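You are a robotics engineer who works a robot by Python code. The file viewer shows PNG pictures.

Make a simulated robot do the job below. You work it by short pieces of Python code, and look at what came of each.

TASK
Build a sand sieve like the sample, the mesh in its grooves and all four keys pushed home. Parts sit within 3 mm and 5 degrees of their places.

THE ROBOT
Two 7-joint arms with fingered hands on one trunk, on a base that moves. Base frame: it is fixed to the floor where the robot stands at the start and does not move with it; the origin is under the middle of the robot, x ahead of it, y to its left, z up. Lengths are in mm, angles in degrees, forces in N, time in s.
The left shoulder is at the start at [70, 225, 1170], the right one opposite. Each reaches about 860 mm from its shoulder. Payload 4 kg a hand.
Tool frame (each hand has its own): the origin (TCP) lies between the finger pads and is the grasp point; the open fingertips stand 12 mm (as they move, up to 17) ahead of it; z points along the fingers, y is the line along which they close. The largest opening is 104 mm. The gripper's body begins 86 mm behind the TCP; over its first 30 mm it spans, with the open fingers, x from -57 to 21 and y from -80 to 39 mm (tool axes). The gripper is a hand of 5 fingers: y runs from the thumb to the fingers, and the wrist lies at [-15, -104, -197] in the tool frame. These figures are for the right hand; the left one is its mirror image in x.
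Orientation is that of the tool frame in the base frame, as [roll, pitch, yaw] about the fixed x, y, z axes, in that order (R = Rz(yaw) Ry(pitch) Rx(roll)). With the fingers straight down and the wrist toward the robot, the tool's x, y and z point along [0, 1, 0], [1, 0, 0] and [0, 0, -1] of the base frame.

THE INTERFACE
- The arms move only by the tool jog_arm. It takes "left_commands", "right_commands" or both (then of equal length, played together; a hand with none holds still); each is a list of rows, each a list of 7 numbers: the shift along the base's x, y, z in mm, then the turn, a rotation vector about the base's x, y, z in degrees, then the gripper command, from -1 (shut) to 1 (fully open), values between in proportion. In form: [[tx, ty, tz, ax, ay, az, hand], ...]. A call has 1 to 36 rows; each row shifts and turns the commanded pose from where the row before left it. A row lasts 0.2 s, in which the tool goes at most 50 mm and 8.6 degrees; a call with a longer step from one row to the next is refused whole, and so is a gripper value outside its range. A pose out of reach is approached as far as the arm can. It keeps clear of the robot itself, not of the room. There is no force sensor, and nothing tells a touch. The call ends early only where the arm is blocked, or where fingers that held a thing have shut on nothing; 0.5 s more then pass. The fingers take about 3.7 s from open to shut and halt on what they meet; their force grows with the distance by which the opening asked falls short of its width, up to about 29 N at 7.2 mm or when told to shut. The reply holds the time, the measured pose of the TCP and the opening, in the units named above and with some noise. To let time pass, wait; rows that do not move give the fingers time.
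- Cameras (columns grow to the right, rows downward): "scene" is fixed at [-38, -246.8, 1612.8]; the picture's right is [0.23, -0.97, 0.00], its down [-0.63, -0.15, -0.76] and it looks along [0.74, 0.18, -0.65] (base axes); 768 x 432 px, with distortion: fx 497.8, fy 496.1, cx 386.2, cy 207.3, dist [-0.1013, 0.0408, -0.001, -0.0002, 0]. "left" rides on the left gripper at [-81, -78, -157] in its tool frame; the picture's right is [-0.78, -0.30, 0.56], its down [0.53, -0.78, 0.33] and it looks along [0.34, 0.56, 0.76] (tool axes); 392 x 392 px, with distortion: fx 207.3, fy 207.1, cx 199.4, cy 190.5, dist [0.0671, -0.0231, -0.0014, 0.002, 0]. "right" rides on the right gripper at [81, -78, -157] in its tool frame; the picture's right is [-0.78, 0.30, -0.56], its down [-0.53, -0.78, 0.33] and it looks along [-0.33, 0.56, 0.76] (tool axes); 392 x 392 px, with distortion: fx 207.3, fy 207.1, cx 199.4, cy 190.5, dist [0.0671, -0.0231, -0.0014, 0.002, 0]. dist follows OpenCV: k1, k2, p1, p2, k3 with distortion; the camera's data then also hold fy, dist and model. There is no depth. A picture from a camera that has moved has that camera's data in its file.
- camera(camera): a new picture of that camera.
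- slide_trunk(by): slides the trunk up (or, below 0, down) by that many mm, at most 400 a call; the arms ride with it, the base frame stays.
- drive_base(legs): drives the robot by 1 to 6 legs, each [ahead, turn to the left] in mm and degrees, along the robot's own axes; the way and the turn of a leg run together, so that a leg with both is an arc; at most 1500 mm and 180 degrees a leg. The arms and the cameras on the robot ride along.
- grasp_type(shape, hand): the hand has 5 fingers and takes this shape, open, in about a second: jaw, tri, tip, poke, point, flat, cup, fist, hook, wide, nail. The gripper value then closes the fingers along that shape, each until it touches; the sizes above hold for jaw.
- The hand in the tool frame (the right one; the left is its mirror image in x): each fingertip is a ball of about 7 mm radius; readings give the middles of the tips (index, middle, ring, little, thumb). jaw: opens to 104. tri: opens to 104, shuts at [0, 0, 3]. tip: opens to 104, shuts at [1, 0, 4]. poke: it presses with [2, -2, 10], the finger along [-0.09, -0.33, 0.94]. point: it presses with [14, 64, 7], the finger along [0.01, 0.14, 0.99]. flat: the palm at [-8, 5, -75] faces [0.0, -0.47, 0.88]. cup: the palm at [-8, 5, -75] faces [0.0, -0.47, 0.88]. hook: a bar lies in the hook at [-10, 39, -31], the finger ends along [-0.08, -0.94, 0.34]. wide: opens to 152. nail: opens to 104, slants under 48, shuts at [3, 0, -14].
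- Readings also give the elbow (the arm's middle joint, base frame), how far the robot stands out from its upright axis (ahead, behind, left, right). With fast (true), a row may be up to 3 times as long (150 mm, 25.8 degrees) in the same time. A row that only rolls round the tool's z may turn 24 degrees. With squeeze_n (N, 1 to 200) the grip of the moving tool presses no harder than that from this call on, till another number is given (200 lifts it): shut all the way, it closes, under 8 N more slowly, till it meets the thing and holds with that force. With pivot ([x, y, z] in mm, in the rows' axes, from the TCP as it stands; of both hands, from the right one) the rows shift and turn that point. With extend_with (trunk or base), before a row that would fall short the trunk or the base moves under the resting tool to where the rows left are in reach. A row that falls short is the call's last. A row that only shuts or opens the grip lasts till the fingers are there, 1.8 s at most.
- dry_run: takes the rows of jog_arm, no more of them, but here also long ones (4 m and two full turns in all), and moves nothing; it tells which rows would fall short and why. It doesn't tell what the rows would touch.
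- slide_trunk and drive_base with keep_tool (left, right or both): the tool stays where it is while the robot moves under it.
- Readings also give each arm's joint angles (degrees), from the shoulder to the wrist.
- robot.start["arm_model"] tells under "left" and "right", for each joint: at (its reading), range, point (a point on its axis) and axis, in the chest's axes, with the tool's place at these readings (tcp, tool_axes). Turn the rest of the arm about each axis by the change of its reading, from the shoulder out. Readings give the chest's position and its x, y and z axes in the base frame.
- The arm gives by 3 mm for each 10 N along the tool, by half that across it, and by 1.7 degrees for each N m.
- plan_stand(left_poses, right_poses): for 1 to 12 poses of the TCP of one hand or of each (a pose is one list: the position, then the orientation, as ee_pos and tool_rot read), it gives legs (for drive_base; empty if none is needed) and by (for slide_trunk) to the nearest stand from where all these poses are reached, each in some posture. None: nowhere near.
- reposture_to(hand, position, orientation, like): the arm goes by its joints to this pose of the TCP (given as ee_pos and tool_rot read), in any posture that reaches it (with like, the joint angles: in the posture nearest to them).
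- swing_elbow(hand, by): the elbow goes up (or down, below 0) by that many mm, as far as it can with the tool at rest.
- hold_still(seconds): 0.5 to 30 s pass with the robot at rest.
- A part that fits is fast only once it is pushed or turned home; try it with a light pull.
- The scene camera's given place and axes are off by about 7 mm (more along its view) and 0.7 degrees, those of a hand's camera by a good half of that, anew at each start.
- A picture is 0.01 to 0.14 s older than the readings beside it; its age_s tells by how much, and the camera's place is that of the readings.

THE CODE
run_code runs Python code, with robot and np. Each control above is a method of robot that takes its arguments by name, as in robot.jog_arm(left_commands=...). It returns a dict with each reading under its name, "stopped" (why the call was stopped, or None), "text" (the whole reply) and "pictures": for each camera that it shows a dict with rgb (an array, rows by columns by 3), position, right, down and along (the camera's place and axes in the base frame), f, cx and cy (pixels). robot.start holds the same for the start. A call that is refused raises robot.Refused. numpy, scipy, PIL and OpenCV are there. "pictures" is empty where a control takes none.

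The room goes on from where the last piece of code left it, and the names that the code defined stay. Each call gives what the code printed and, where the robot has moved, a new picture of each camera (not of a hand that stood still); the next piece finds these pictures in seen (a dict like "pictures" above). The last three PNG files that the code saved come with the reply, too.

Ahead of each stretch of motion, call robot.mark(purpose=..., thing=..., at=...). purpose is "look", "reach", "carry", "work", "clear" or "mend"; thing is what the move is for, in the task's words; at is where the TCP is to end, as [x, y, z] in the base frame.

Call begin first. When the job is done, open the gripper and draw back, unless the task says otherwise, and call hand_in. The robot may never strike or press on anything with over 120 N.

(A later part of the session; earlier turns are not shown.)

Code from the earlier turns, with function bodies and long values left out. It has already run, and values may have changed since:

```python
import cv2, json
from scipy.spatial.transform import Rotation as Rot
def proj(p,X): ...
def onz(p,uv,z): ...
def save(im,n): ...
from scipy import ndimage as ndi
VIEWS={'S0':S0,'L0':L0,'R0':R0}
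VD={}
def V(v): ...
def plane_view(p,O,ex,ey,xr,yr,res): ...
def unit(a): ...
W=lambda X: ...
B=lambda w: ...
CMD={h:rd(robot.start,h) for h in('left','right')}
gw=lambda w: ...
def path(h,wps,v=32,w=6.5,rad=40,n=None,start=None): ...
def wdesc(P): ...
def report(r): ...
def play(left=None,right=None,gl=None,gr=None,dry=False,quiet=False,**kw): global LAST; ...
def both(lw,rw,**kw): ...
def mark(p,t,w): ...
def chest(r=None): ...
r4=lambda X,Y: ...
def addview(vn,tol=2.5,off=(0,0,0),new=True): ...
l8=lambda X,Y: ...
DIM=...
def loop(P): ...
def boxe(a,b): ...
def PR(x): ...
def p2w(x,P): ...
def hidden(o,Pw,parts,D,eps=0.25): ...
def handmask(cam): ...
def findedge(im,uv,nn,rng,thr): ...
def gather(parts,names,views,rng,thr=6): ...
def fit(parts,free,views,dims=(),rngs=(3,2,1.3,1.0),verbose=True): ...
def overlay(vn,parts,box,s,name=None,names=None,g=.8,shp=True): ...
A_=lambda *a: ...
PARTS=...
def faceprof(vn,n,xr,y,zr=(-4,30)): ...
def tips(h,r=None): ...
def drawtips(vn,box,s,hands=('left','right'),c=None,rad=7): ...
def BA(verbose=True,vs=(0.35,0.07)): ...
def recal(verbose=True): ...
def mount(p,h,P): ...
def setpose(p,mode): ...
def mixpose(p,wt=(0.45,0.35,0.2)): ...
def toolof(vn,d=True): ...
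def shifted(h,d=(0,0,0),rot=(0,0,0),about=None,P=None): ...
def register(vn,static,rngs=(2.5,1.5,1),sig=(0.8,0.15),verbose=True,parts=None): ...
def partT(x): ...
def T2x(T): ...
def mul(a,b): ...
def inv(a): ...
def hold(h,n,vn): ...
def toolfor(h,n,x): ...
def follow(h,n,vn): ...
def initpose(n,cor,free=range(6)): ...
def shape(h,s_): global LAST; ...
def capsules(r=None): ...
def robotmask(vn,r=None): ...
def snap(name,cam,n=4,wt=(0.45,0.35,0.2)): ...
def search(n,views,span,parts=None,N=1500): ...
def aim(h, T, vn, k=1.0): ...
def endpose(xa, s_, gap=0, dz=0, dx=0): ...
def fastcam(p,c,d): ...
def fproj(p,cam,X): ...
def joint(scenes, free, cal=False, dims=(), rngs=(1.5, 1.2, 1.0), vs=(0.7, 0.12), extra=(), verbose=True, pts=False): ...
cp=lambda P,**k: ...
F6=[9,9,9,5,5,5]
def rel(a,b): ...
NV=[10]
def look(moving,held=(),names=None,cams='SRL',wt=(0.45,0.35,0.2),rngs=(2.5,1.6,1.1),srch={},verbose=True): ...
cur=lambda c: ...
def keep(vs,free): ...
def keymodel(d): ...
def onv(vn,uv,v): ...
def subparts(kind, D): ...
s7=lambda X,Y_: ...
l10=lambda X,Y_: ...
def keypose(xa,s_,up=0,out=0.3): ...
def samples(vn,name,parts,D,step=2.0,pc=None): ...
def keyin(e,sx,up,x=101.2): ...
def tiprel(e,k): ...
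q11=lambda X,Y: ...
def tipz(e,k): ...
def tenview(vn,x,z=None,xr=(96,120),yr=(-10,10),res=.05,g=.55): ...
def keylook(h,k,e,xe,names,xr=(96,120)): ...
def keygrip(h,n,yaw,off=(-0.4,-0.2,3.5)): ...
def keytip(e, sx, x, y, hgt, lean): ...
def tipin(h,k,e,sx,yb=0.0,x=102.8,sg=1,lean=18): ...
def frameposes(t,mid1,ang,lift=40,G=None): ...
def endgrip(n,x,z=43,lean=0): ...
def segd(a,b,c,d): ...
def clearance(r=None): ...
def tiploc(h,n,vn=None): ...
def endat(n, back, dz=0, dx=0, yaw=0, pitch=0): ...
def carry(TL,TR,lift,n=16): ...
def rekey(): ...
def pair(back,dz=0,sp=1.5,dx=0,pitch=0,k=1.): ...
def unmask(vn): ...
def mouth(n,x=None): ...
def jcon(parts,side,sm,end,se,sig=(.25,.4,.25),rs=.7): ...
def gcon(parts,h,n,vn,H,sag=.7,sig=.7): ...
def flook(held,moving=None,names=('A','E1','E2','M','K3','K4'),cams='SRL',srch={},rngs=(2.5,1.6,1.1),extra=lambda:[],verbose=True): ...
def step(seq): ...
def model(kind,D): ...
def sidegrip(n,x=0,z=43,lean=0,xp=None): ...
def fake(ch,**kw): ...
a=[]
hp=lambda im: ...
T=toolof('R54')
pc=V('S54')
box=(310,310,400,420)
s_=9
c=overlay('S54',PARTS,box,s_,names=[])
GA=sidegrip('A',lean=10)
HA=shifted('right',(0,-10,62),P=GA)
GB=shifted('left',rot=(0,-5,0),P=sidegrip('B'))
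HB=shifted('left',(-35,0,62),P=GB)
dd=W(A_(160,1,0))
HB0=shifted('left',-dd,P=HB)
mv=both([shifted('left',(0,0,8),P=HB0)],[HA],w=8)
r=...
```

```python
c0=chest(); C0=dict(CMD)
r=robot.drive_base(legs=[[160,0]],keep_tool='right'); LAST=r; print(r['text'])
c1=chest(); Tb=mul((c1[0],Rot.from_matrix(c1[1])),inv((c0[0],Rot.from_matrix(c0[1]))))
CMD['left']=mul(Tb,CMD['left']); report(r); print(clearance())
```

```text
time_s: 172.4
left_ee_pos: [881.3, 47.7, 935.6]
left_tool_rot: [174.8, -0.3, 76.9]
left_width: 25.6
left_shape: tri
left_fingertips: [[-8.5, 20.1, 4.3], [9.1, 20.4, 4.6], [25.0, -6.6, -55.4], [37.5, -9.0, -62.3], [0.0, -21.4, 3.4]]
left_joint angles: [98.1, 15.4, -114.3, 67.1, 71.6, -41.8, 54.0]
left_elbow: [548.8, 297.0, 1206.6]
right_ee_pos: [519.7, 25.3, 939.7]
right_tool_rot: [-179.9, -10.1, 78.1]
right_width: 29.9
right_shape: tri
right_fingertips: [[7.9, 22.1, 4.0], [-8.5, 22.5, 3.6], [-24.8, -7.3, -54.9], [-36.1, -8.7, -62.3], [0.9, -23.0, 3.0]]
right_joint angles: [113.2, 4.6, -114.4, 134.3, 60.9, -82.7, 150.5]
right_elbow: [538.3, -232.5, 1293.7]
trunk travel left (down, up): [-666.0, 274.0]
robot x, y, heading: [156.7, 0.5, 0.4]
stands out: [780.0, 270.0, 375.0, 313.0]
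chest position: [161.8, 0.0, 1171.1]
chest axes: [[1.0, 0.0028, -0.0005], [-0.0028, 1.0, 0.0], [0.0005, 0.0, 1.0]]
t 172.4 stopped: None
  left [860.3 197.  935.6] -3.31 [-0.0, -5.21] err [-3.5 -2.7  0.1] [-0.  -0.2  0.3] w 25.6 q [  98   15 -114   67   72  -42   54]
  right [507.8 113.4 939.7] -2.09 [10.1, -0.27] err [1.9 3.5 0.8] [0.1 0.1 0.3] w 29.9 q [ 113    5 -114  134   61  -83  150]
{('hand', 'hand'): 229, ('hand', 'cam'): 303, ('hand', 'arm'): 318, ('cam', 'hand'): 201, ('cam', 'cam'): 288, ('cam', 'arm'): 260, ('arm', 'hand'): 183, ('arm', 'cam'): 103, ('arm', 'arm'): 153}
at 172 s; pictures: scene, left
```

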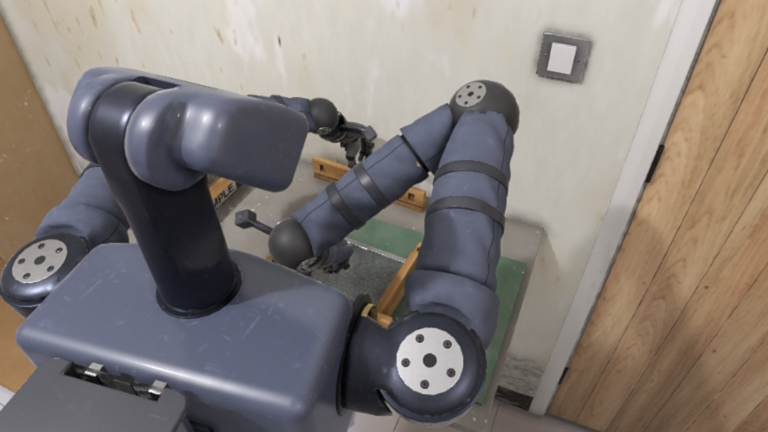

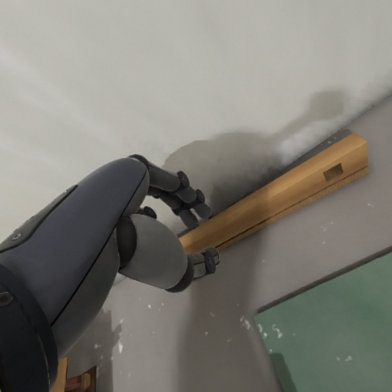

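```python
_robotmask=robotmask
BODY=[np.array([(0,265),(40,215),(85,160),(62,110),(80,62),(180,68),(300,102),(313,120),(295,185),(275,197),(215,182),(235,245),(355,295),(350,432),(0,432)],np.int32)]
def robotmask(vn,r=None):
    _robotmask(vn,r)
    if VIEWS[vn]['cam']=='scene': cv2.fillPoly(VIEWS[vn]['mask'],BODY,1)
CMD['right']=shifted('right',(.5,1.5,0),(0,0,.3)); CMD['left']=shifted('left',(-1.5,-.5,0),(0,0,.2))
NV[0]+=1; vs=[cur(c) for c in 'SRL']
for v in vs: snap(v,{'S':'scene','R':'right','L':'left'}[v[0]],wt=(.2,.5,.3)); VIEWS[v]['vs']=(1.5,.25)
joint({v:(PARTS,['A','E1','E2','M','B']) for v in vs},[(PARTS[n][1],[.3,.3,.3,.1,.1,.1]) for n in('A','E1','E2','M','B')],rngs=(3,2,1.5,1.1))
print(tiploc('left','B'),tiploc('right','A'))
save(np.hstack([overlay(v,PARTS,(0,0,392,392),2.3) for v in vs[1:]]),'o.png')
```

```text
S65/A:11,0.63 S65/E1:23,0.29 S65/M:42,0.27 S65/B:59,0.15 R65/A:117,0.20 R65/E1:17,0.32 R65/E2:190,0.17 R65/M:119,0.15 R65/B:186,0.14 L65/B:146,0.15
A [504.91 120.19 833.06 -92.14   0.18   0.26] +- [0.16 0.18 0.26 0.06 0.09 0.09]
E1 [593.75 -11.56 833.13  -2.89   0.74  -0.28] +- [0.16 0.23 0.26 0.09 0.1  0.09]
E2 [603.39 242.71 833.2  176.77  -0.17   0.38] +- [0.15 0.15 0.22 0.05 0.1  0.08]
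M [607.31 114.93 851.19  86.71  -0.1    0.26] +- [0.24 0.23 0.25 0.09 0.09 0.1 ]
B [897.19 198.32 821.2   86.2   -0.01  -0.01] +- [0.17 0.13 0.2  0.07 0.07 0.09]
R65 VD [-0.27 -0.94 -0.34] [ 0.05 -0.    0.04] true-cmd [0.61 0.86 0.23]
L65 VD [-0.35  0.24 -0.18] [ 0.12  0.06 -0.07] true-cmd [-1.91 -1.    0.22]
[[-10.9  16.2 111.9]
 [  6.7  16.  111.8]
 [ -2.6  57.7 109.2]] [[ -1.   24.  103.6]
 [ 15.3  24.4 101.2]
 [  6.2 -21.1 103.3]]
at 172 s; pictures: o.png
```

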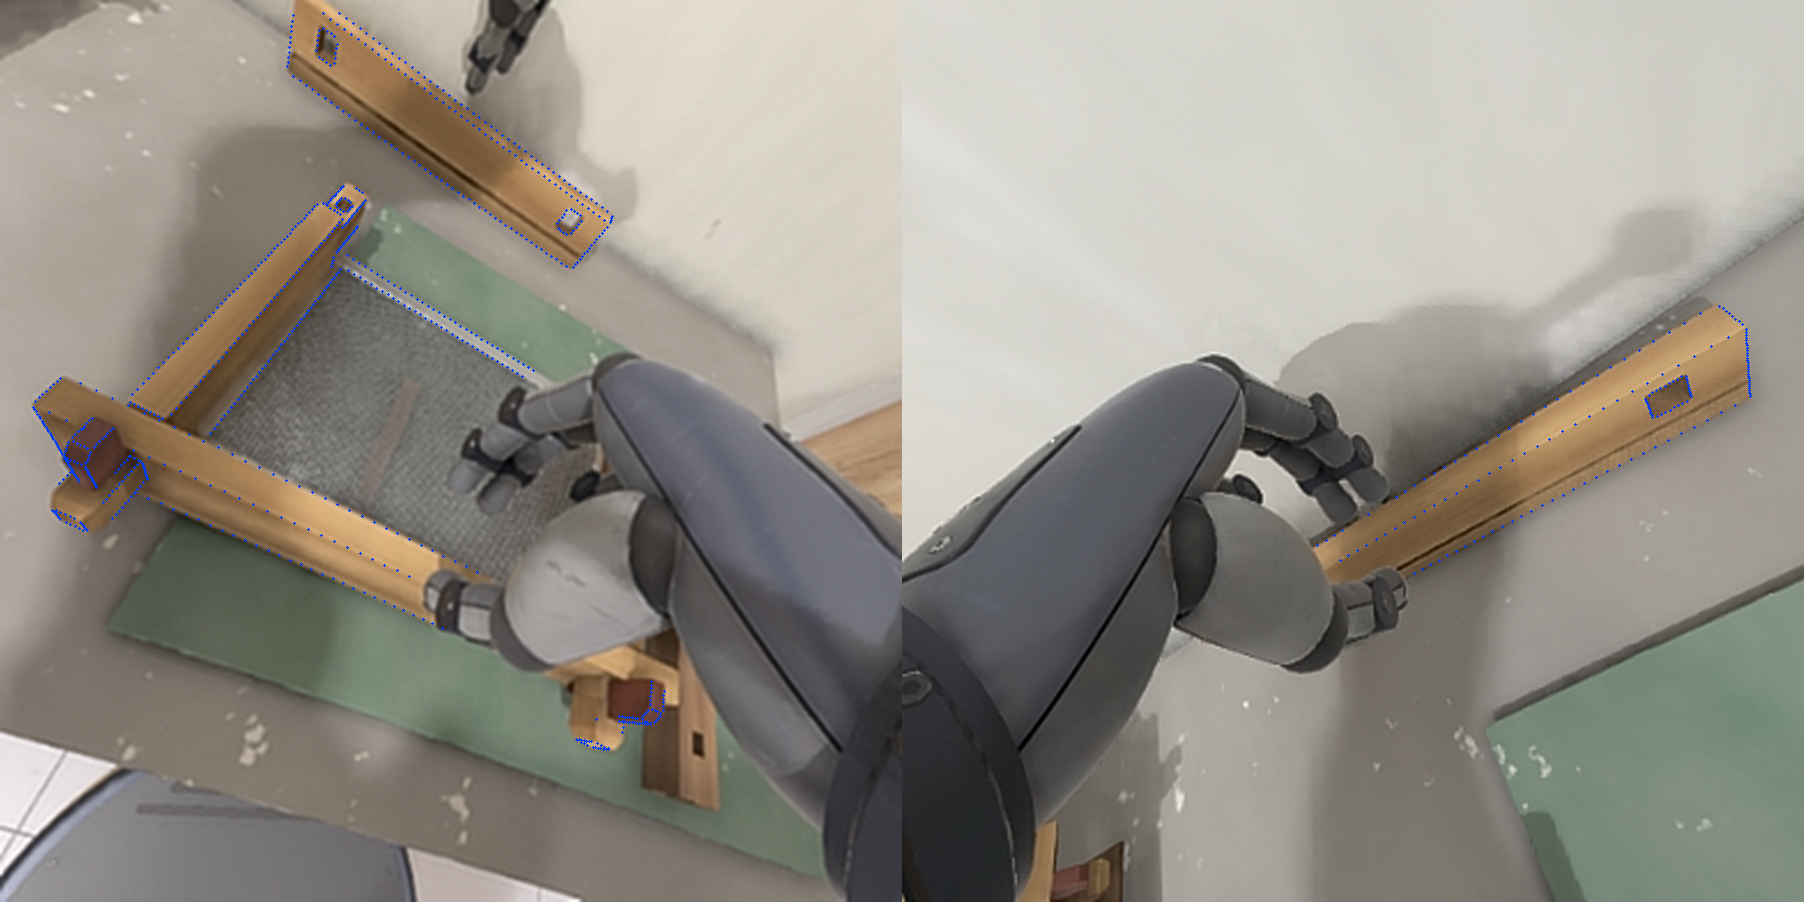

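```python
GB=shifted('left',(-1,0,0),rot=(0,-5,0),P=sidegrip('B')); GA=sidegrip('A',lean=10,z=46)
TL=aim('left',GB,cur('L')); TR=aim('right',GA,cur('R'))
mv=both([shifted('left',(0,0,36),P=TL),TL],[shifted('right',(0,0,30),P=TR),TR],v=20,rad=12)
r=play(**mv,dry=True)
if 'every row' in r['text']:
    r=play(**mv)
    flook([],moving={n:[.5,.5,.3,.2,.1,.1] for n in('A','E1','E2','M','B')},names=('A','E1','E2','M','B'))
    print(tiploc('left','B'),tiploc('right','A'))
```

```text
7 every row is in reach
left fingertips at the last pose, as now bent (base frame): [[934.0, 28.0, 862.0], [939.0, 46.0, 863.0], [911.0, 69.0, 919.0], [911.0, 81.0, 926.0], [897.0, 47.0, 860.0]]
right fingertips at the last pose, as now bent (base frame): [[541.0, 36.0, 877.0], [538.0, 20.0, 874.0], [504.0, 1.0, 929.0], [500.0, -11.0, 934.0], [496.0, 38.0, 876.0]]
t 174.3 stopped: None
  left [896.3 195.9 865.3] -4.01 [-0.16, -5.1] err [-1.8 -3.4  1.3] [-0.1 -0.2 -0.2] w 25.8 q [  88    7 -114   48   76  -35   43]
  right [504.4 119.7 879.7] -2.09 [10.1, -0.27] err [-0.1  0.5  0.9] [0.2 0.1 0.1] w 29.9 q [  95    5 -115  130   47  -92  148]
S66/A:8,0.46 S66/E1:47,0.23 S66/E2:62,0.20 S66/M:10,0.16 S66/B:47,0.41 R66/A:112,0.13 R66/E1:55,0.20 R66/E2:203,0.25 R66/M:128,0.20 R66/B:83,0.73 L66/B:23,0.56
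A [505.12 120.34 832.93 -92.16   0.16   0.23] +- [0.16 0.14 0.17 0.06 0.07 0.09]
E1 [593.88 -11.23 832.78  -2.67   0.72  -0.18] +- [0.15 0.18 0.17 0.1  0.1  0.08]
E2 [603.54 242.7  833.06 176.74  -0.16   0.34] +- [0.14 0.14 0.17 0.05 0.1  0.07]
M [607.14 114.86 851.19  86.67  -0.1    0.25] +- [0.34 0.22 0.25 0.14 0.09 0.1 ]
B [897.87 197.53 821.97  86.13  -0.06   0.02] +- [0.3  0.33 0.24 0.15 0.09 0.1 ]
R66 VD [0.58 0.15 0.46] [ 0.08  0.16 -0.  ] true-cmd [0.1  1.04 0.66]
L66 VD [-0.74  0.29 -0.12] [0.05 0.09 0.01] true-cmd [-1.77 -1.33  0.32]
view 66 vs predicted {'A': [0.2, 0.2, -0.1, -0.0, -0.0, -0.0], 'E1': [0.1, 0.3, -0.4, 0.2, -0.0, 0.1], 'E2': [0.1, -0.0, -0.1, -0.0, 0.0, -0.0], 'M': [-0.2, -0.1, -0.0, -0.0, -0.0, -0.0], 'B': [0.7, -0.8, 0.8, -0.1, -0.0, 0.0]}
E1 [[1.9, -78.7, 849.5], [-0.1, 90.5, 849.1]] E2 [[-0.1, -73.7, 849.1], [-0.4, 95.5, 850.0]]
[[ -8.2 -18.8  39.7]
 [  9.4 -19.1  39.6]
 [  0.3  22.6  37.1]] [[ -8.5  21.4  44. ]
 [  7.8  21.8  41.6]
 [ -1.4 -23.7  43.7]]
at 174 s; pictures: scene, right, left
```

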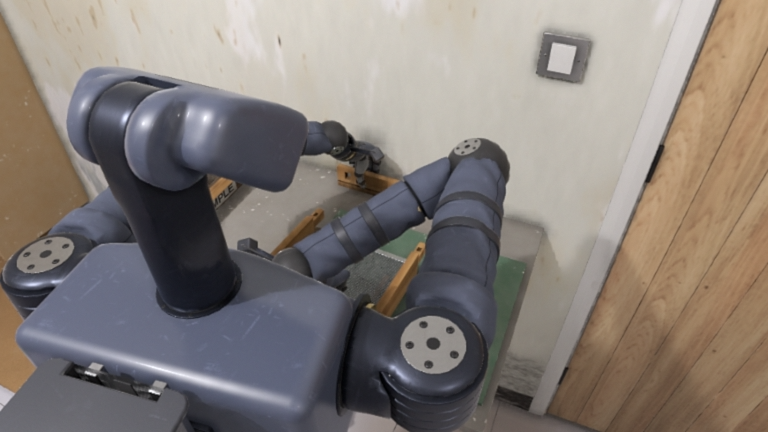

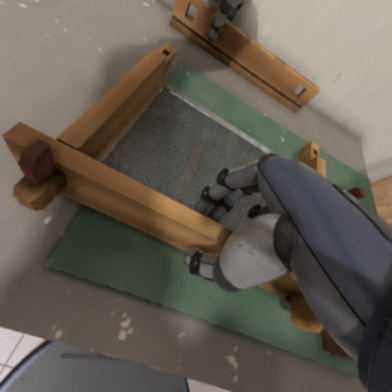

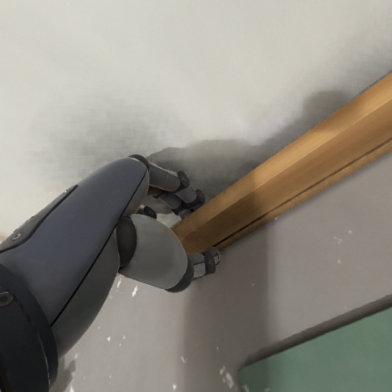

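```python
save(np.hstack([overlay(v,PARTS,(0,0,392,392),2.3) for v in('R66','L66')]),'o.png')
save(np.vstack([overlay(v,PARTS,(280,110,480,220),7,names=['B']) for v in('S65','S66')]),'o2.png')
print(LAST['text'])
```

```text
time_s: 174.3
left_ee_pos: [916.6, 40.5, 865.3]
left_tool_rot: [174.9, -0.2, 76.2]
left_width: 25.8
left_shape: tri
left_fingertips: [[-8.5, 20.1, 4.3], [9.1, 20.4, 4.6], [25.0, -6.6, -55.4], [37.5, -9.0, -62.3], [0.0, -21.4, 3.4]]
left_joint angles: [87.6, 7.3, -113.7, 47.6, 75.8, -35.0, 42.9]
left_elbow: [559.2, 245.9, 1150.2]
right_ee_pos: [517.4, 32.1, 879.7]
right_tool_rot: [-179.9, -10.1, 78.1]
right_width: 29.9
right_shape: tri
right_fingertips: [[7.9, 22.1, 4.0], [-8.5, 22.5, 3.6], [-24.8, -7.3, -54.9], [-36.1, -8.7, -62.3], [0.9, -23.0, 3.0]]
right_joint angles: [95.0, 5.0, -115.2, 130.3, 47.1, -92.3, 147.5]
right_elbow: [557.8, -235.1, 1190.7]
left joints allow a turn about the tool's z of: [10.0, -50.0]
right joints allow a turn about the tool's z of: [40.0, -360.0]
trunk travel left (down, up): [-666.0, 274.0]
robot x, y, heading: [156.6, 0.5, 0.4]
stands out: [815.0, 270.0, 329.0, 315.0]
chest position: [161.4, 0.1, 1171.4]
chest axes: [[1.0, 0.0027, -0.0002], [-0.0027, 1.0, 0.0], [0.0002, 0.0, 1.0]]
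at 174 s; pictures: o.png, o2.png
```

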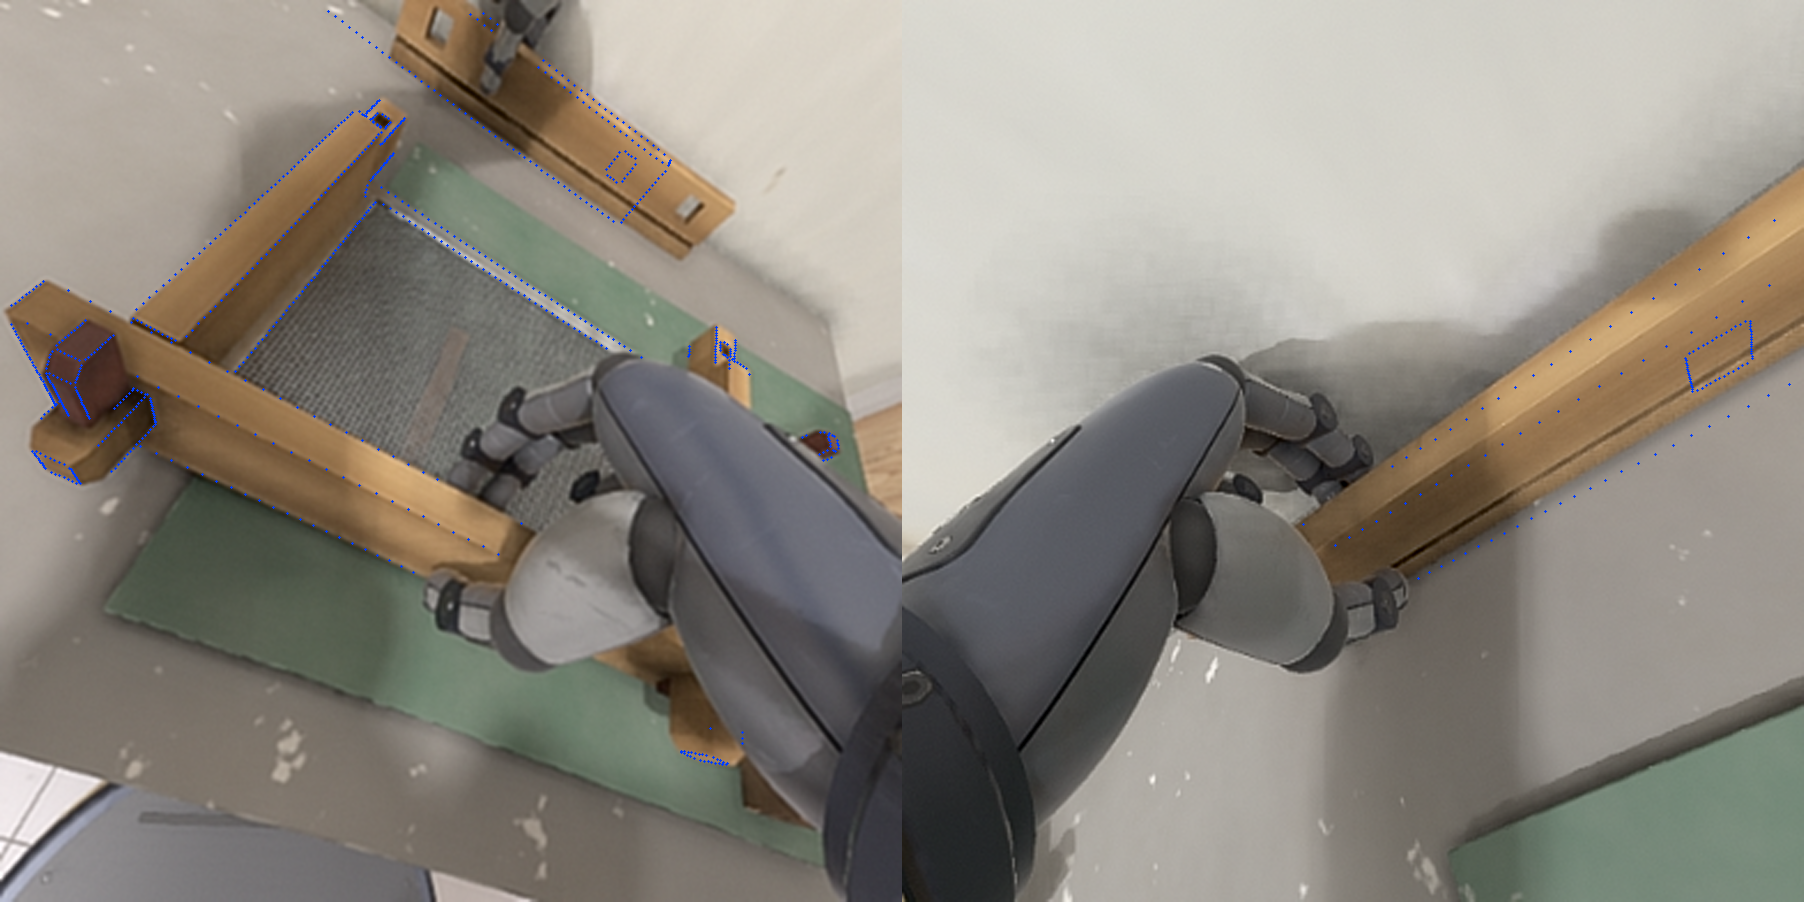

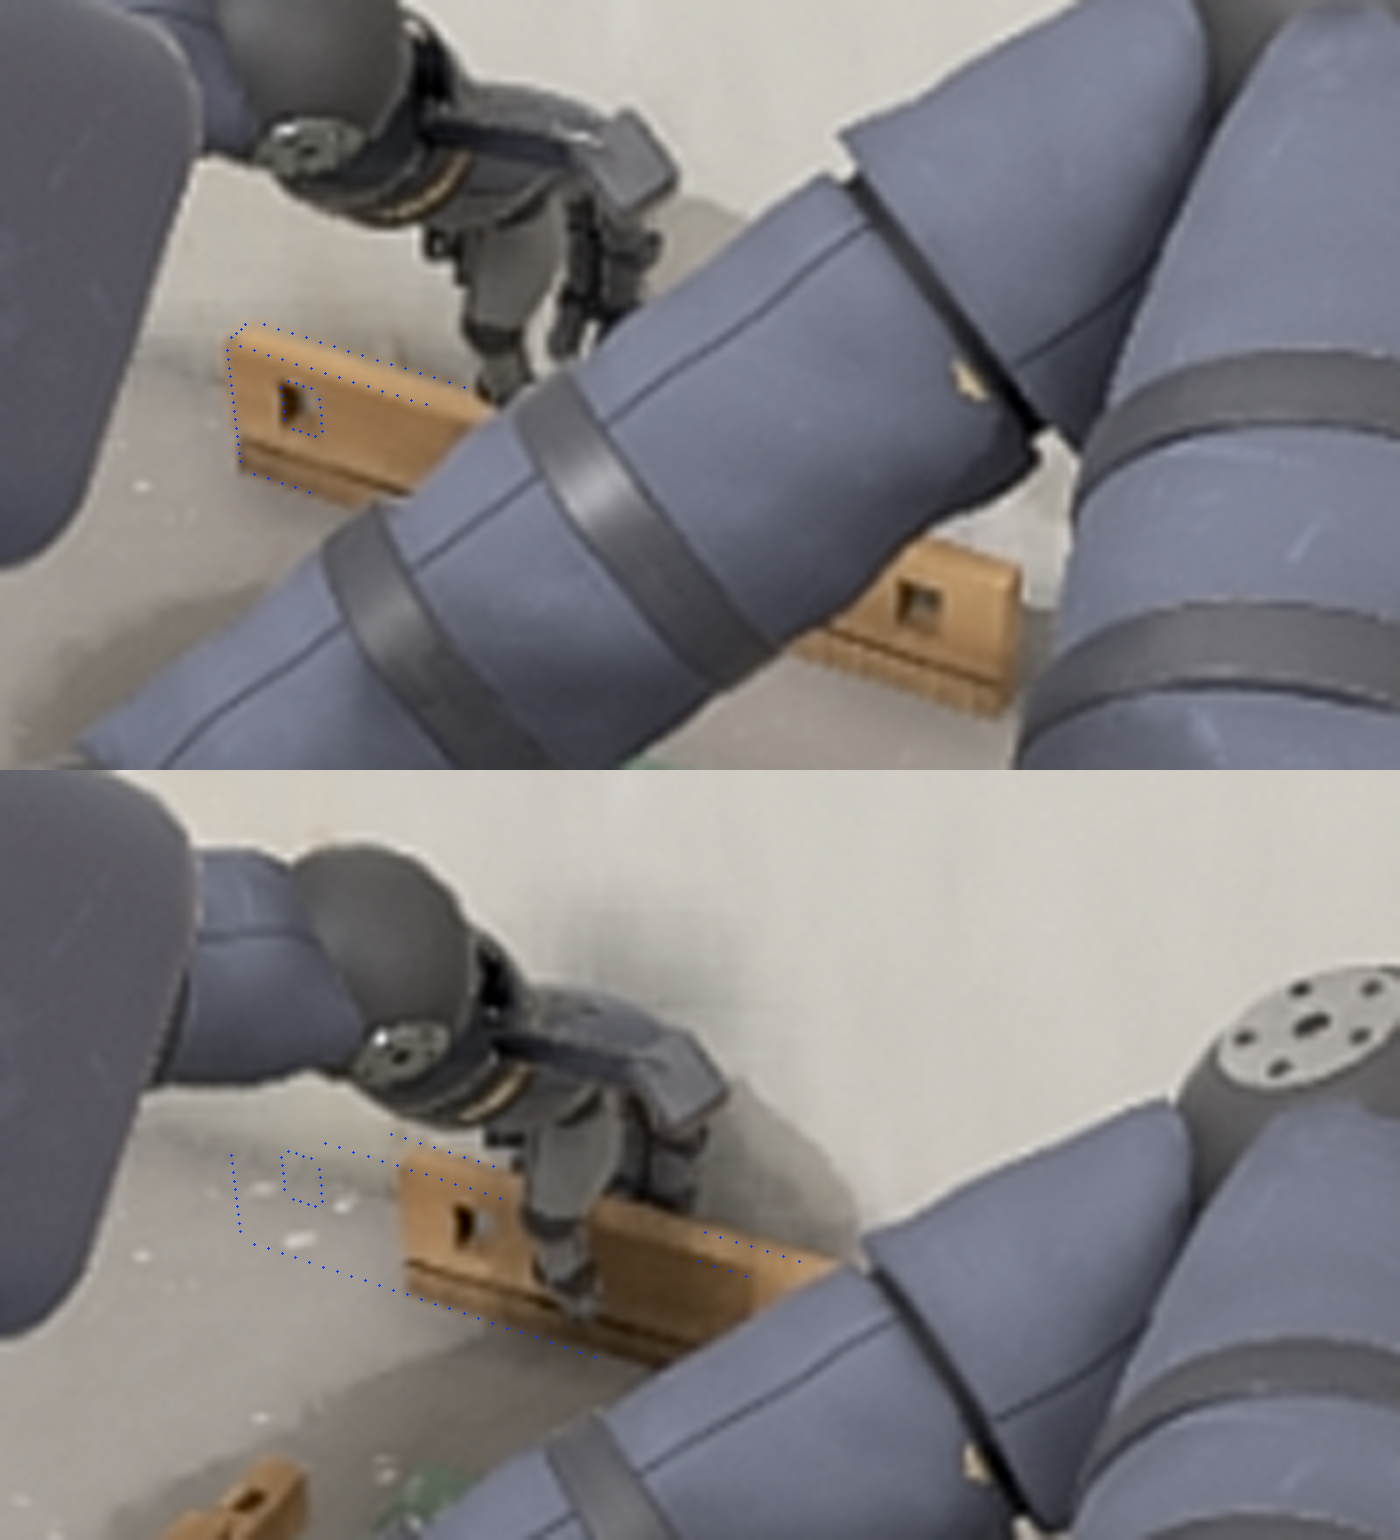

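```python
vs=['S66','R66','L66']; VD.pop('L66')
print(W(onz(V('S66'),(280+408/7-.5,110+(1293-770)/7-.5),821)),W(onz(V('R66'),(683/2.3-.5,260/2.3-.5),821)),W(onz(V('R66'),(389/2.3-.5,55/2.3-.5),821)))
PARTS['B'][1][:]=(897,122,821,88,0,0); search('B',vs,[3,5,0.1,1.5,.05,.05],N=3000)
joint({v:(PARTS,['A','E1','E2','M','B']) for v in vs},[(PARTS['B'][1],[5,5,.5,2,.2,.2])],rngs=(3,2,1.5,1.1))
print(tiploc('left','B'))
flook([],moving={'B':[5,5,.5,2,.2,.2]},names=('A','E1','E2','M','B'))
save(np.hstack([overlay(cur(v),PARTS,(0,0,392,392),2.3) for v in 'RL']),'o.png')
```

```text
[897.7 283.1 821. ] [892.3 -39.  821. ] [900.1 284.1 821. ]
S66/A:8,0.46 S66/E1:47,0.22 S66/E2:62,0.21 S66/M:10,0.15 S66/B:62,0.17 R66/A:112,0.14 R66/E1:55,0.16 R66/E2:202,0.24 R66/M:128,0.24 R66/B:165,0.18 L66/B:74,0.20
B [899.65 123.23 820.84  88.42  -0.01   0.07] +- [0.28 0.2  0.21 0.17 0.11 0.17]
R66 VD [0.51 0.14 0.43] [ 0.08  0.13 -0.  ] true-cmd [0.08 1.03 0.66]
L66 VD [-0.85  0.16  0.02] [ 0.06  0.09 -0.03] true-cmd [-1.83 -1.5   0.47]
[[ 65.2 -14.5  41. ]
 [ 82.7 -15.6  40.9]
 [ 75.3  26.5  38.4]]
S67/A:8,0.41 S67/E1:47,0.23 S67/E2:62,0.21 S67/M:10,0.14 S67/B:62,0.14 R67/A:112,0.15 R67/E1:55,0.18 R67/E2:202,0.25 R67/M:127,0.20 R67/B:166,0.16 L67/B:73,0.22
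B [899.65 123.22 820.84  88.42   0.     0.05] +- [0.28 0.2  0.21 0.17 0.11 0.17]
R67 VD [0.49 0.1  0.45] [ 0.09  0.13 -0.01] true-cmd [0.06 1.02 0.66]
L67 VD [-0.86  0.16 -0.01] [ 0.07  0.09 -0.04] true-cmd [-1.84 -1.51  0.46]
view 67 vs predicted {'B': [0.0, -0.0, 0.0, -0.0, 0.0, -0.0]}
E1 [[1.9, -78.7, 849.5], [-0.1, 90.5, 849.1]] E2 [[-0.1, -73.7, 849.1], [-0.4, 95.5, 850.0]]
at 174 s; pictures: o.png
```

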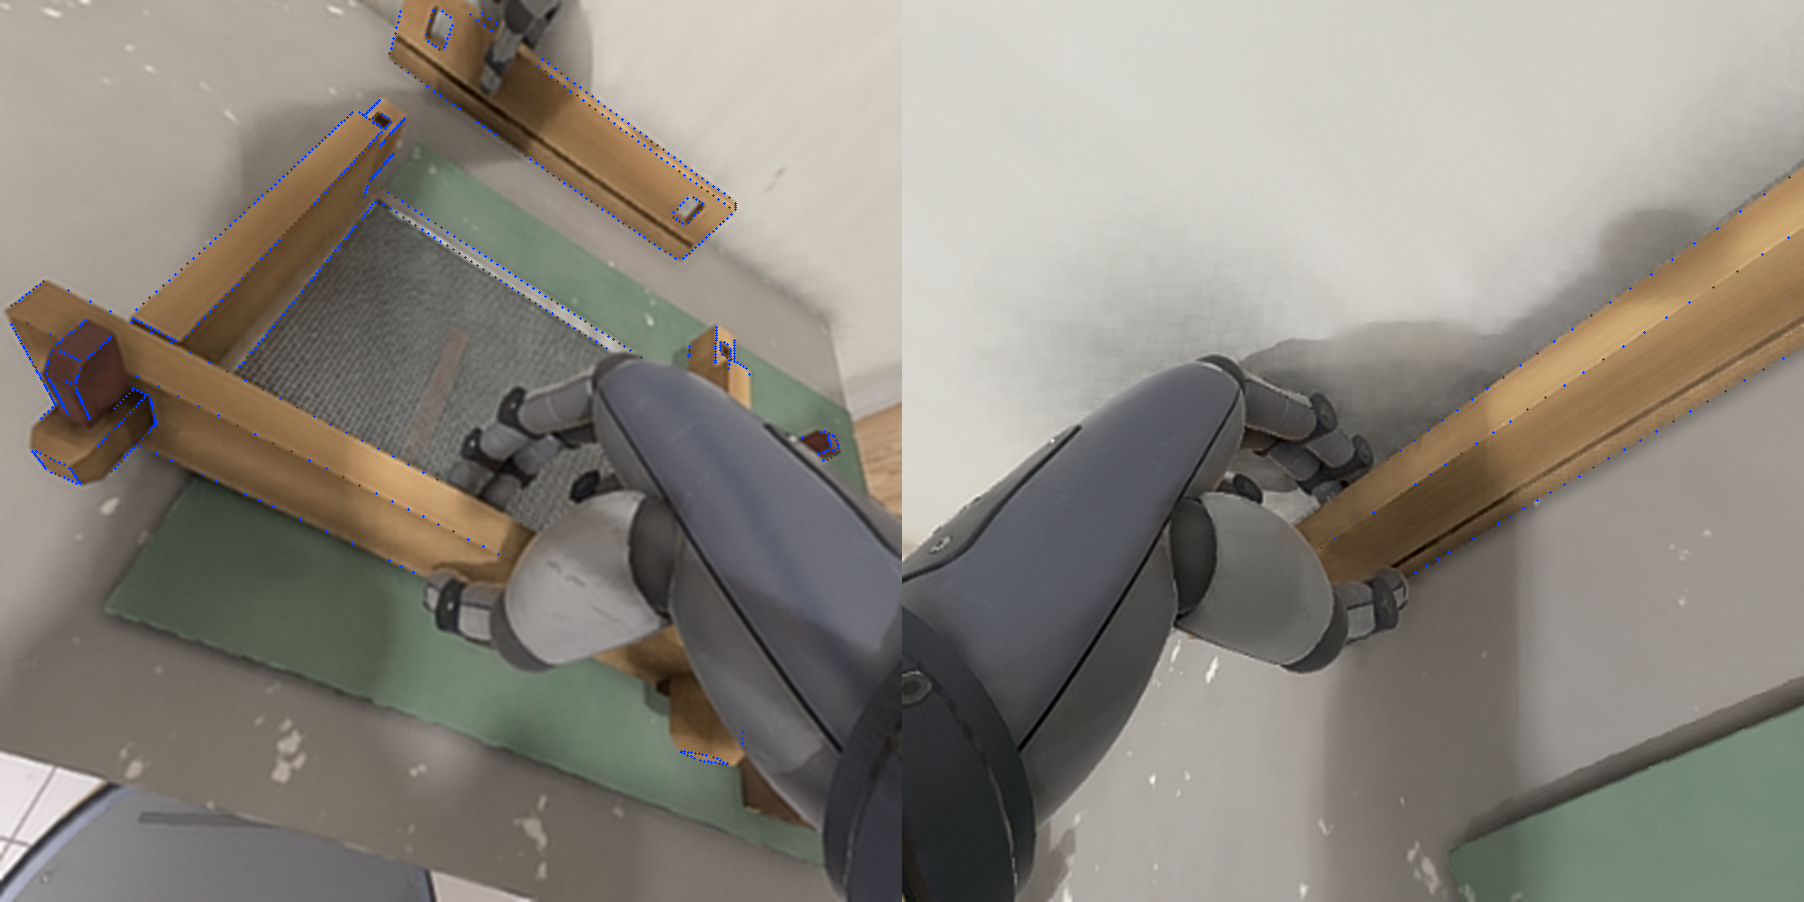

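```python
GB=shifted('left',(-2.4,0,0),rot=(0,-5,0),P=sidegrip('B',z=44)); TL=aim('left',GB,cur('L'))
mark('mend','second side',W(GB[0]))
P1=shifted('left',(1.8,-1,0),(0,0,2))
Ls=[P1]+path('left',[TL],start=P1,v=20)
r=play(Ls,dry=True)
if 'every row' in r['text']:
    r=play(Ls)
    flook([],moving={'B':[5,5,.5,2,.2,2]},names=('A','E1','E2','M','B'),srch={'B':[1,3,.1,.5,.05,.5]})
    print(tiploc('left','B'))
```

```text
6 every row is in reach
left fingertips at the last pose, as now bent (base frame): [[923.0, -45.0, 863.0], [927.0, -27.0, 863.0], [898.0, -5.0, 919.0], [898.0, 7.0, 926.0], [885.0, -28.0, 860.0]]
t 176.0 stopped: None
  left [895.8 122.1 865.9] -1.61 [0.05, -5.5] err [-3.3 -2.7  1.5] [ 0.1 -0.5 -0.2] w 26.4 q [  86   -2 -113   42   70  -39   52]
  right [503.9 119.9 879.9] -2.09 [10.1, -0.27] err [-0.6  0.7  1.1] [0.2 0.1 0.1] w 29.9 q [  95    5 -115  130   47  -92  148]
S68/A:8,0.24 S68/E1:49,0.22 S68/E2:60,0.19 S68/M:10,0.21 S68/B:44,0.11 R68/A:112,0.16 R68/E1:57,0.19 R68/E2:209,0.36 R68/M:127,0.31 R68/B:169,0.14 L68/B:111,0.16
B [899.79 123.26 820.95  88.25  -0.13  -0.21] +- [0.27 0.15 0.2  0.12 0.09 0.25]
R68 VD [-0.25  0.12  0.76] [0.08 0.06 0.01] true-cmd [-0.66  1.17  1.2 ]
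L68 VD [-0.67  0.15 -0.65] [0.09 0.08 0.04] true-cmd [-2.67 -0.78 -0.3 ]
view 68 vs predicted {'B': [0.1, 0.0, 0.1, -0.2, -0.1, -0.3]}
E1 [[1.9, -78.7, 849.5], [-0.1, 90.5, 849.1]] E2 [[-0.1, -73.7, 849.1], [-0.4, 95.5, 850.0]]
[[ -7.9 -17.2  40.5]
 [  8.6 -17.6  41.1]
 [  0.4  24.2  37.9]]
at 176 s; pictures: scene, left
```

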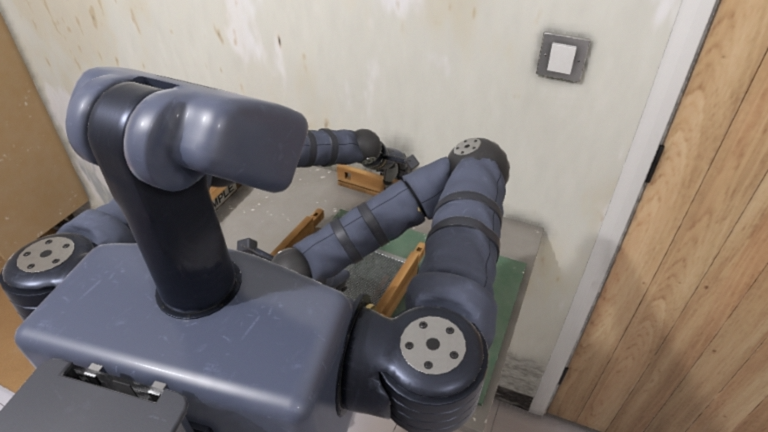

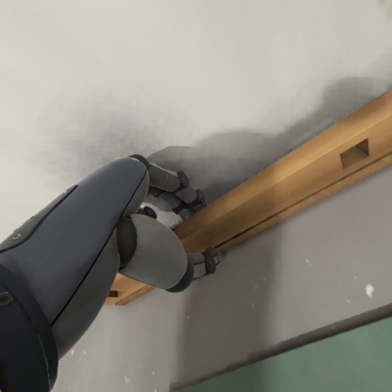

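```python
mark('reach','second side',W(CMD['left'][0]))
r=play([shifted('left',(.8,0,0))],[shifted('right',(1.2,0,0))],gl=-1,gr=-1,squeeze_n=15,quiet=True)
r=play([CMD['left']],[CMD['right']])
MV={'B':[4,2,2,2,2,5],'A':[2,2,1,1,.5,2],'E1':[2,2,.5,1,.5,.5],'E2':[2,2,.5,1,.5,.5],'M':[2,2,.3,1,.3,.3]}; NM=('A','E1','E2','M','B')
flook([],moving=MV,names=NM,srch={'B':[2,.5,.5,.5,.3,3]})
hold('left','B',cur('L')); print(tiploc('left','B'),tiploc('right','A'))
def bhome(back,dz=0,dv=0):
    x=DIM['LB']+DIM['T']/2+back; a=np.ravel(p2w(PARTS['E1'][1],A_(x,0,39))); b=np.ravel(p2w(PARTS['E2'][1],A_(-x,0,39))); d=unit(b-a)
    return np.r_[(a+b)/2+A_(0,0,dz-39)+d*dv,np.degrees(np.arctan2(d[1],d[0])),0,0]
print(bhome(0),bhome(62))
```

```text
t 177.5 stopped: None
  left [898.2 122.8 863.4] -1.71 [0.04, -5.3] err [-1.7 -1.9 -1. ] [ 0.1 -0.3 -0.3] w 12.2 q [  85   -2 -111   42   70  -40   51]
  right [506.5 120.6 878.3] -2.09 [10.1, -0.27] err [ 0.8  1.4 -0.5] [0.2 0.1 0.1] w 12.1 q [  94    6 -114  130   46  -93  146]
S69/A:9,0.57 S69/E1:56,0.20 S69/E2:63,0.17 S69/M:9,0.28 S69/B:49,0.13 R69/A:110,0.19 R69/E1:58,0.16 R69/E2:201,0.36 R69/M:128,0.17 R69/B:167,0.12 L69/B:109,0.16
B [899.14 123.67 821.58  88.42  -0.09  -2.52] +- [0.29 0.16 0.26 0.12 0.11 0.27]
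A [504.98 120.47 832.87 -92.2    0.03   0.14] +- [0.21 0.17 0.25 0.08 0.11 0.2 ]
E1 [593.53 -11.44 832.84  -2.77   0.47  -0.02] +- [0.17 0.36 0.21 0.12 0.36 0.13]
E2 [603.53 242.87 832.66 176.75  -0.14   0.3 ] +- [0.18 0.27 0.22 0.06 0.28 0.1 ]
M [607.04 114.96 851.24  86.58   0.01   0.07] +- [0.6  0.29 0.29 0.27 0.23 0.27]
R69 VD [ 0.21 -0.29  0.97] [0.09 0.07 0.01] true-cmd [0.45 0.86 0.74]
L69 VD [-1.32 -0.02 -0.54] [ 0.08  0.14 -0.01] true-cmd [-2.68 -0.85 -1.  ]
view 69 vs predicted {'B': [-0.6, 0.4, 0.6, 0.2, 0.0, -2.3], 'A': [-0.1, 0.1, -0.1, -0.0, -0.1, -0.1], 'E1': [-0.4, -0.2, 0.1, -0.1, -0.3, 0.2], 'E2': [-0.0, 0.2, -0.4, 0.0, 0.0, -0.0], 'M': [-0.1, 0.1, 0.1, -0.1, 0.1, -0.2]}
E1 [[1.6, -78.6, 849.3], [-0.3, 90.5, 849.3]] E2 [[0.0, -73.6, 848.7], [-0.5, 95.6, 849.6]]
[[ -8.  -12.1  38.3]
 [  9.  -13.4  39.1]
 [  0.3  12.6  38.9]] [[ -8.1  13.3  43.9]
 [  8.6  12.7  41.4]
 [  0.4 -12.8  43.1]]
[691.1 110.7 832.5  87.7   0.    0. ] [753.  107.5 832.3  87.7   0.    0. ]
at 178 s; pictures: scene, right, left
```

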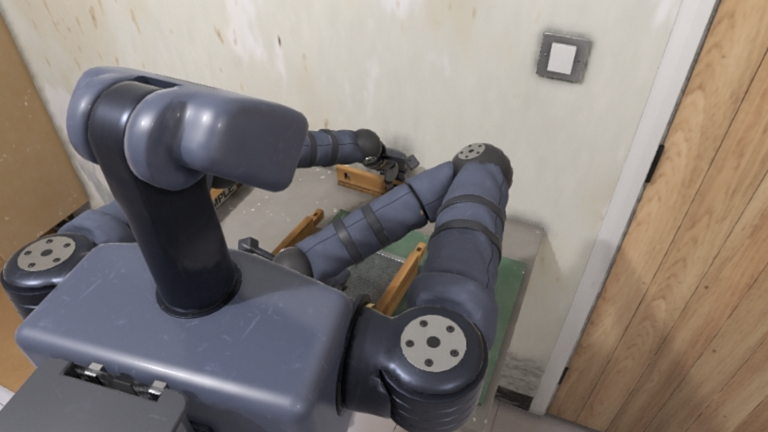

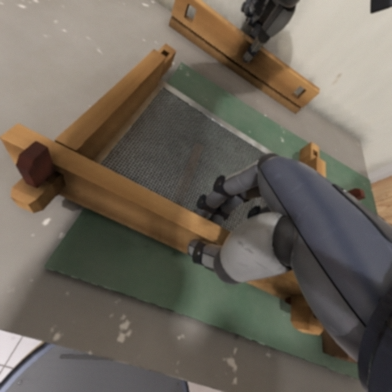

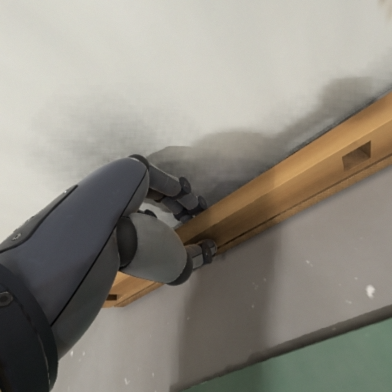

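```python
mark('carry','second side',W(toolfor('left','B',bhome(0))[0]))
TL=aim('left',toolfor('left','B',bhome(56,2.5)),cur('L'),.7)
Ls=path('left',[shifted('left',(-12,0,24)),shifted('left',(30,-1,10),P=TL),TL],v=26,rad=20)
r=play(Ls,dry=True)
if 'every row' in r['text']:
    r=play(Ls); print(clearance())
    MV['B']=[3,2,3,3,3,4]
    flook([('left','B')],moving=MV,names=NM,srch={'B':[1.5,1,1.5,1,1,2]})
    def tenrel():
        x=PARTS['B'][1]; return {n:np.round((np.ravel(p2w(PARTS[n][1],A_(s_*DIM['LT'],0,38.9)))-x[:3])@PR(x)-A_(-s_*DIM['MS'],DIM['T']/2,39.1),1).tolist() for n,s_ in(('E1',1),('E2',-1))}
    print(tenrel())
    save(np.hstack([overlay(cur('R'),PARTS,(130,0,360,200),4),overlay(cur('L'),PARTS,(232,100,392,260),5)]),'o.png')
```

```text
9 every row is in reach
left fingertips at the last pose, as now bent (base frame): [[764.0, -33.0, 874.0], [769.0, -17.0, 876.0], [749.0, 4.0, 938.0], [751.0, 15.0, 944.0], [742.0, -20.0, 874.0]]
t 179.8 stopped: None
  left [747.4 105.4 877.7] -2.29 [-0.32, -2.99] err [-1.5 -3.1  0.3] [-0.4 -0.5 -0.1] w 11.8 q [  96   14 -115   91   51  -55   86]
  right [506.7 120.6 878.3] -2.09 [10.1, -0.27] err [ 1.   1.4 -0.5] [0.2 0.1 0.1] w 11.3 q [  94    6 -114  130   47  -94  146]
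{('hand', 'hand'): 122, ('hand', 'cam'): 200, ('hand', 'arm'): 170, ('cam', 'hand'): 123, ('cam', 'cam'): 195, ('cam', 'arm'): 113, ('arm', 'hand'): 87, ('arm', 'cam'): 96, ('arm', 'arm'): 111}
S70/A:6,0.74 S70/E1:55,0.20 S70/E2:66,0.12 S70/M:9,0.40 S70/B:24,0.15 R70/A:110,0.15 R70/E1:59,0.22 R70/E2:200,0.23 R70/M:128,0.34 R70/B:177,0.16 L70/E1:43,0.19 L70/E2:74,0.07 L70/M:109,0.10 L70/B:105,0.10
B [747.79 106.41 835.77  87.28   0.5   -0.72] +- [0.21 0.13 0.23 0.1  0.1  0.19]
A [504.77 120.39 832.92 -92.21   0.13   0.48] +- [0.2  0.16 0.25 0.07 0.11 0.19]
E1 [593.76 -11.76 832.75  -2.79   0.33  -0.04] +- [0.15 0.24 0.22 0.07 0.24 0.11]
E2 [603.46 242.7  833.06 176.83  -0.31   0.23] +- [0.14 0.24 0.19 0.05 0.25 0.09]
M [607.38 115.29 851.09  86.76   0.06   0.17] +- [0.15 0.28 0.26 0.07 0.14 0.2 ]
R70 VD [-0.04  0.08  0.95] [0.04 0.03 0.04] true-cmd [0.45 1.16 0.81]
L70 VD [-1.64 -0.13  0.62] [-0.01 -0.09 -0.16] true-cmd [-1.93 -2.06  0.95]
view 70 vs predicted {'B': [-0.5, -0.1, -0.0, -0.5, 0.7, -0.5], 'A': [-0.2, -0.1, 0.0, -0.0, 0.1, 0.3], 'E1': [0.2, -0.3, -0.1, -0.0, -0.1, -0.0], 'E2': [-0.1, -0.2, 0.4, 0.1, -0.2, -0.1], 'M': [0.3, 0.3, -0.1, 0.2, 0.1, 0.1]}
E1 [[0.7, -78.2, 849.3], [-0.6, 91.0, 849.2]] E2 [[-0.5, -73.5, 849.2], [-0.7, 95.6, 849.9]]
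{'E1': [2.3, 8.8, -1.8], 'E2': [1.1, 11.1, -4.4]}
at 180 s; pictures: scene, left, o.png
```

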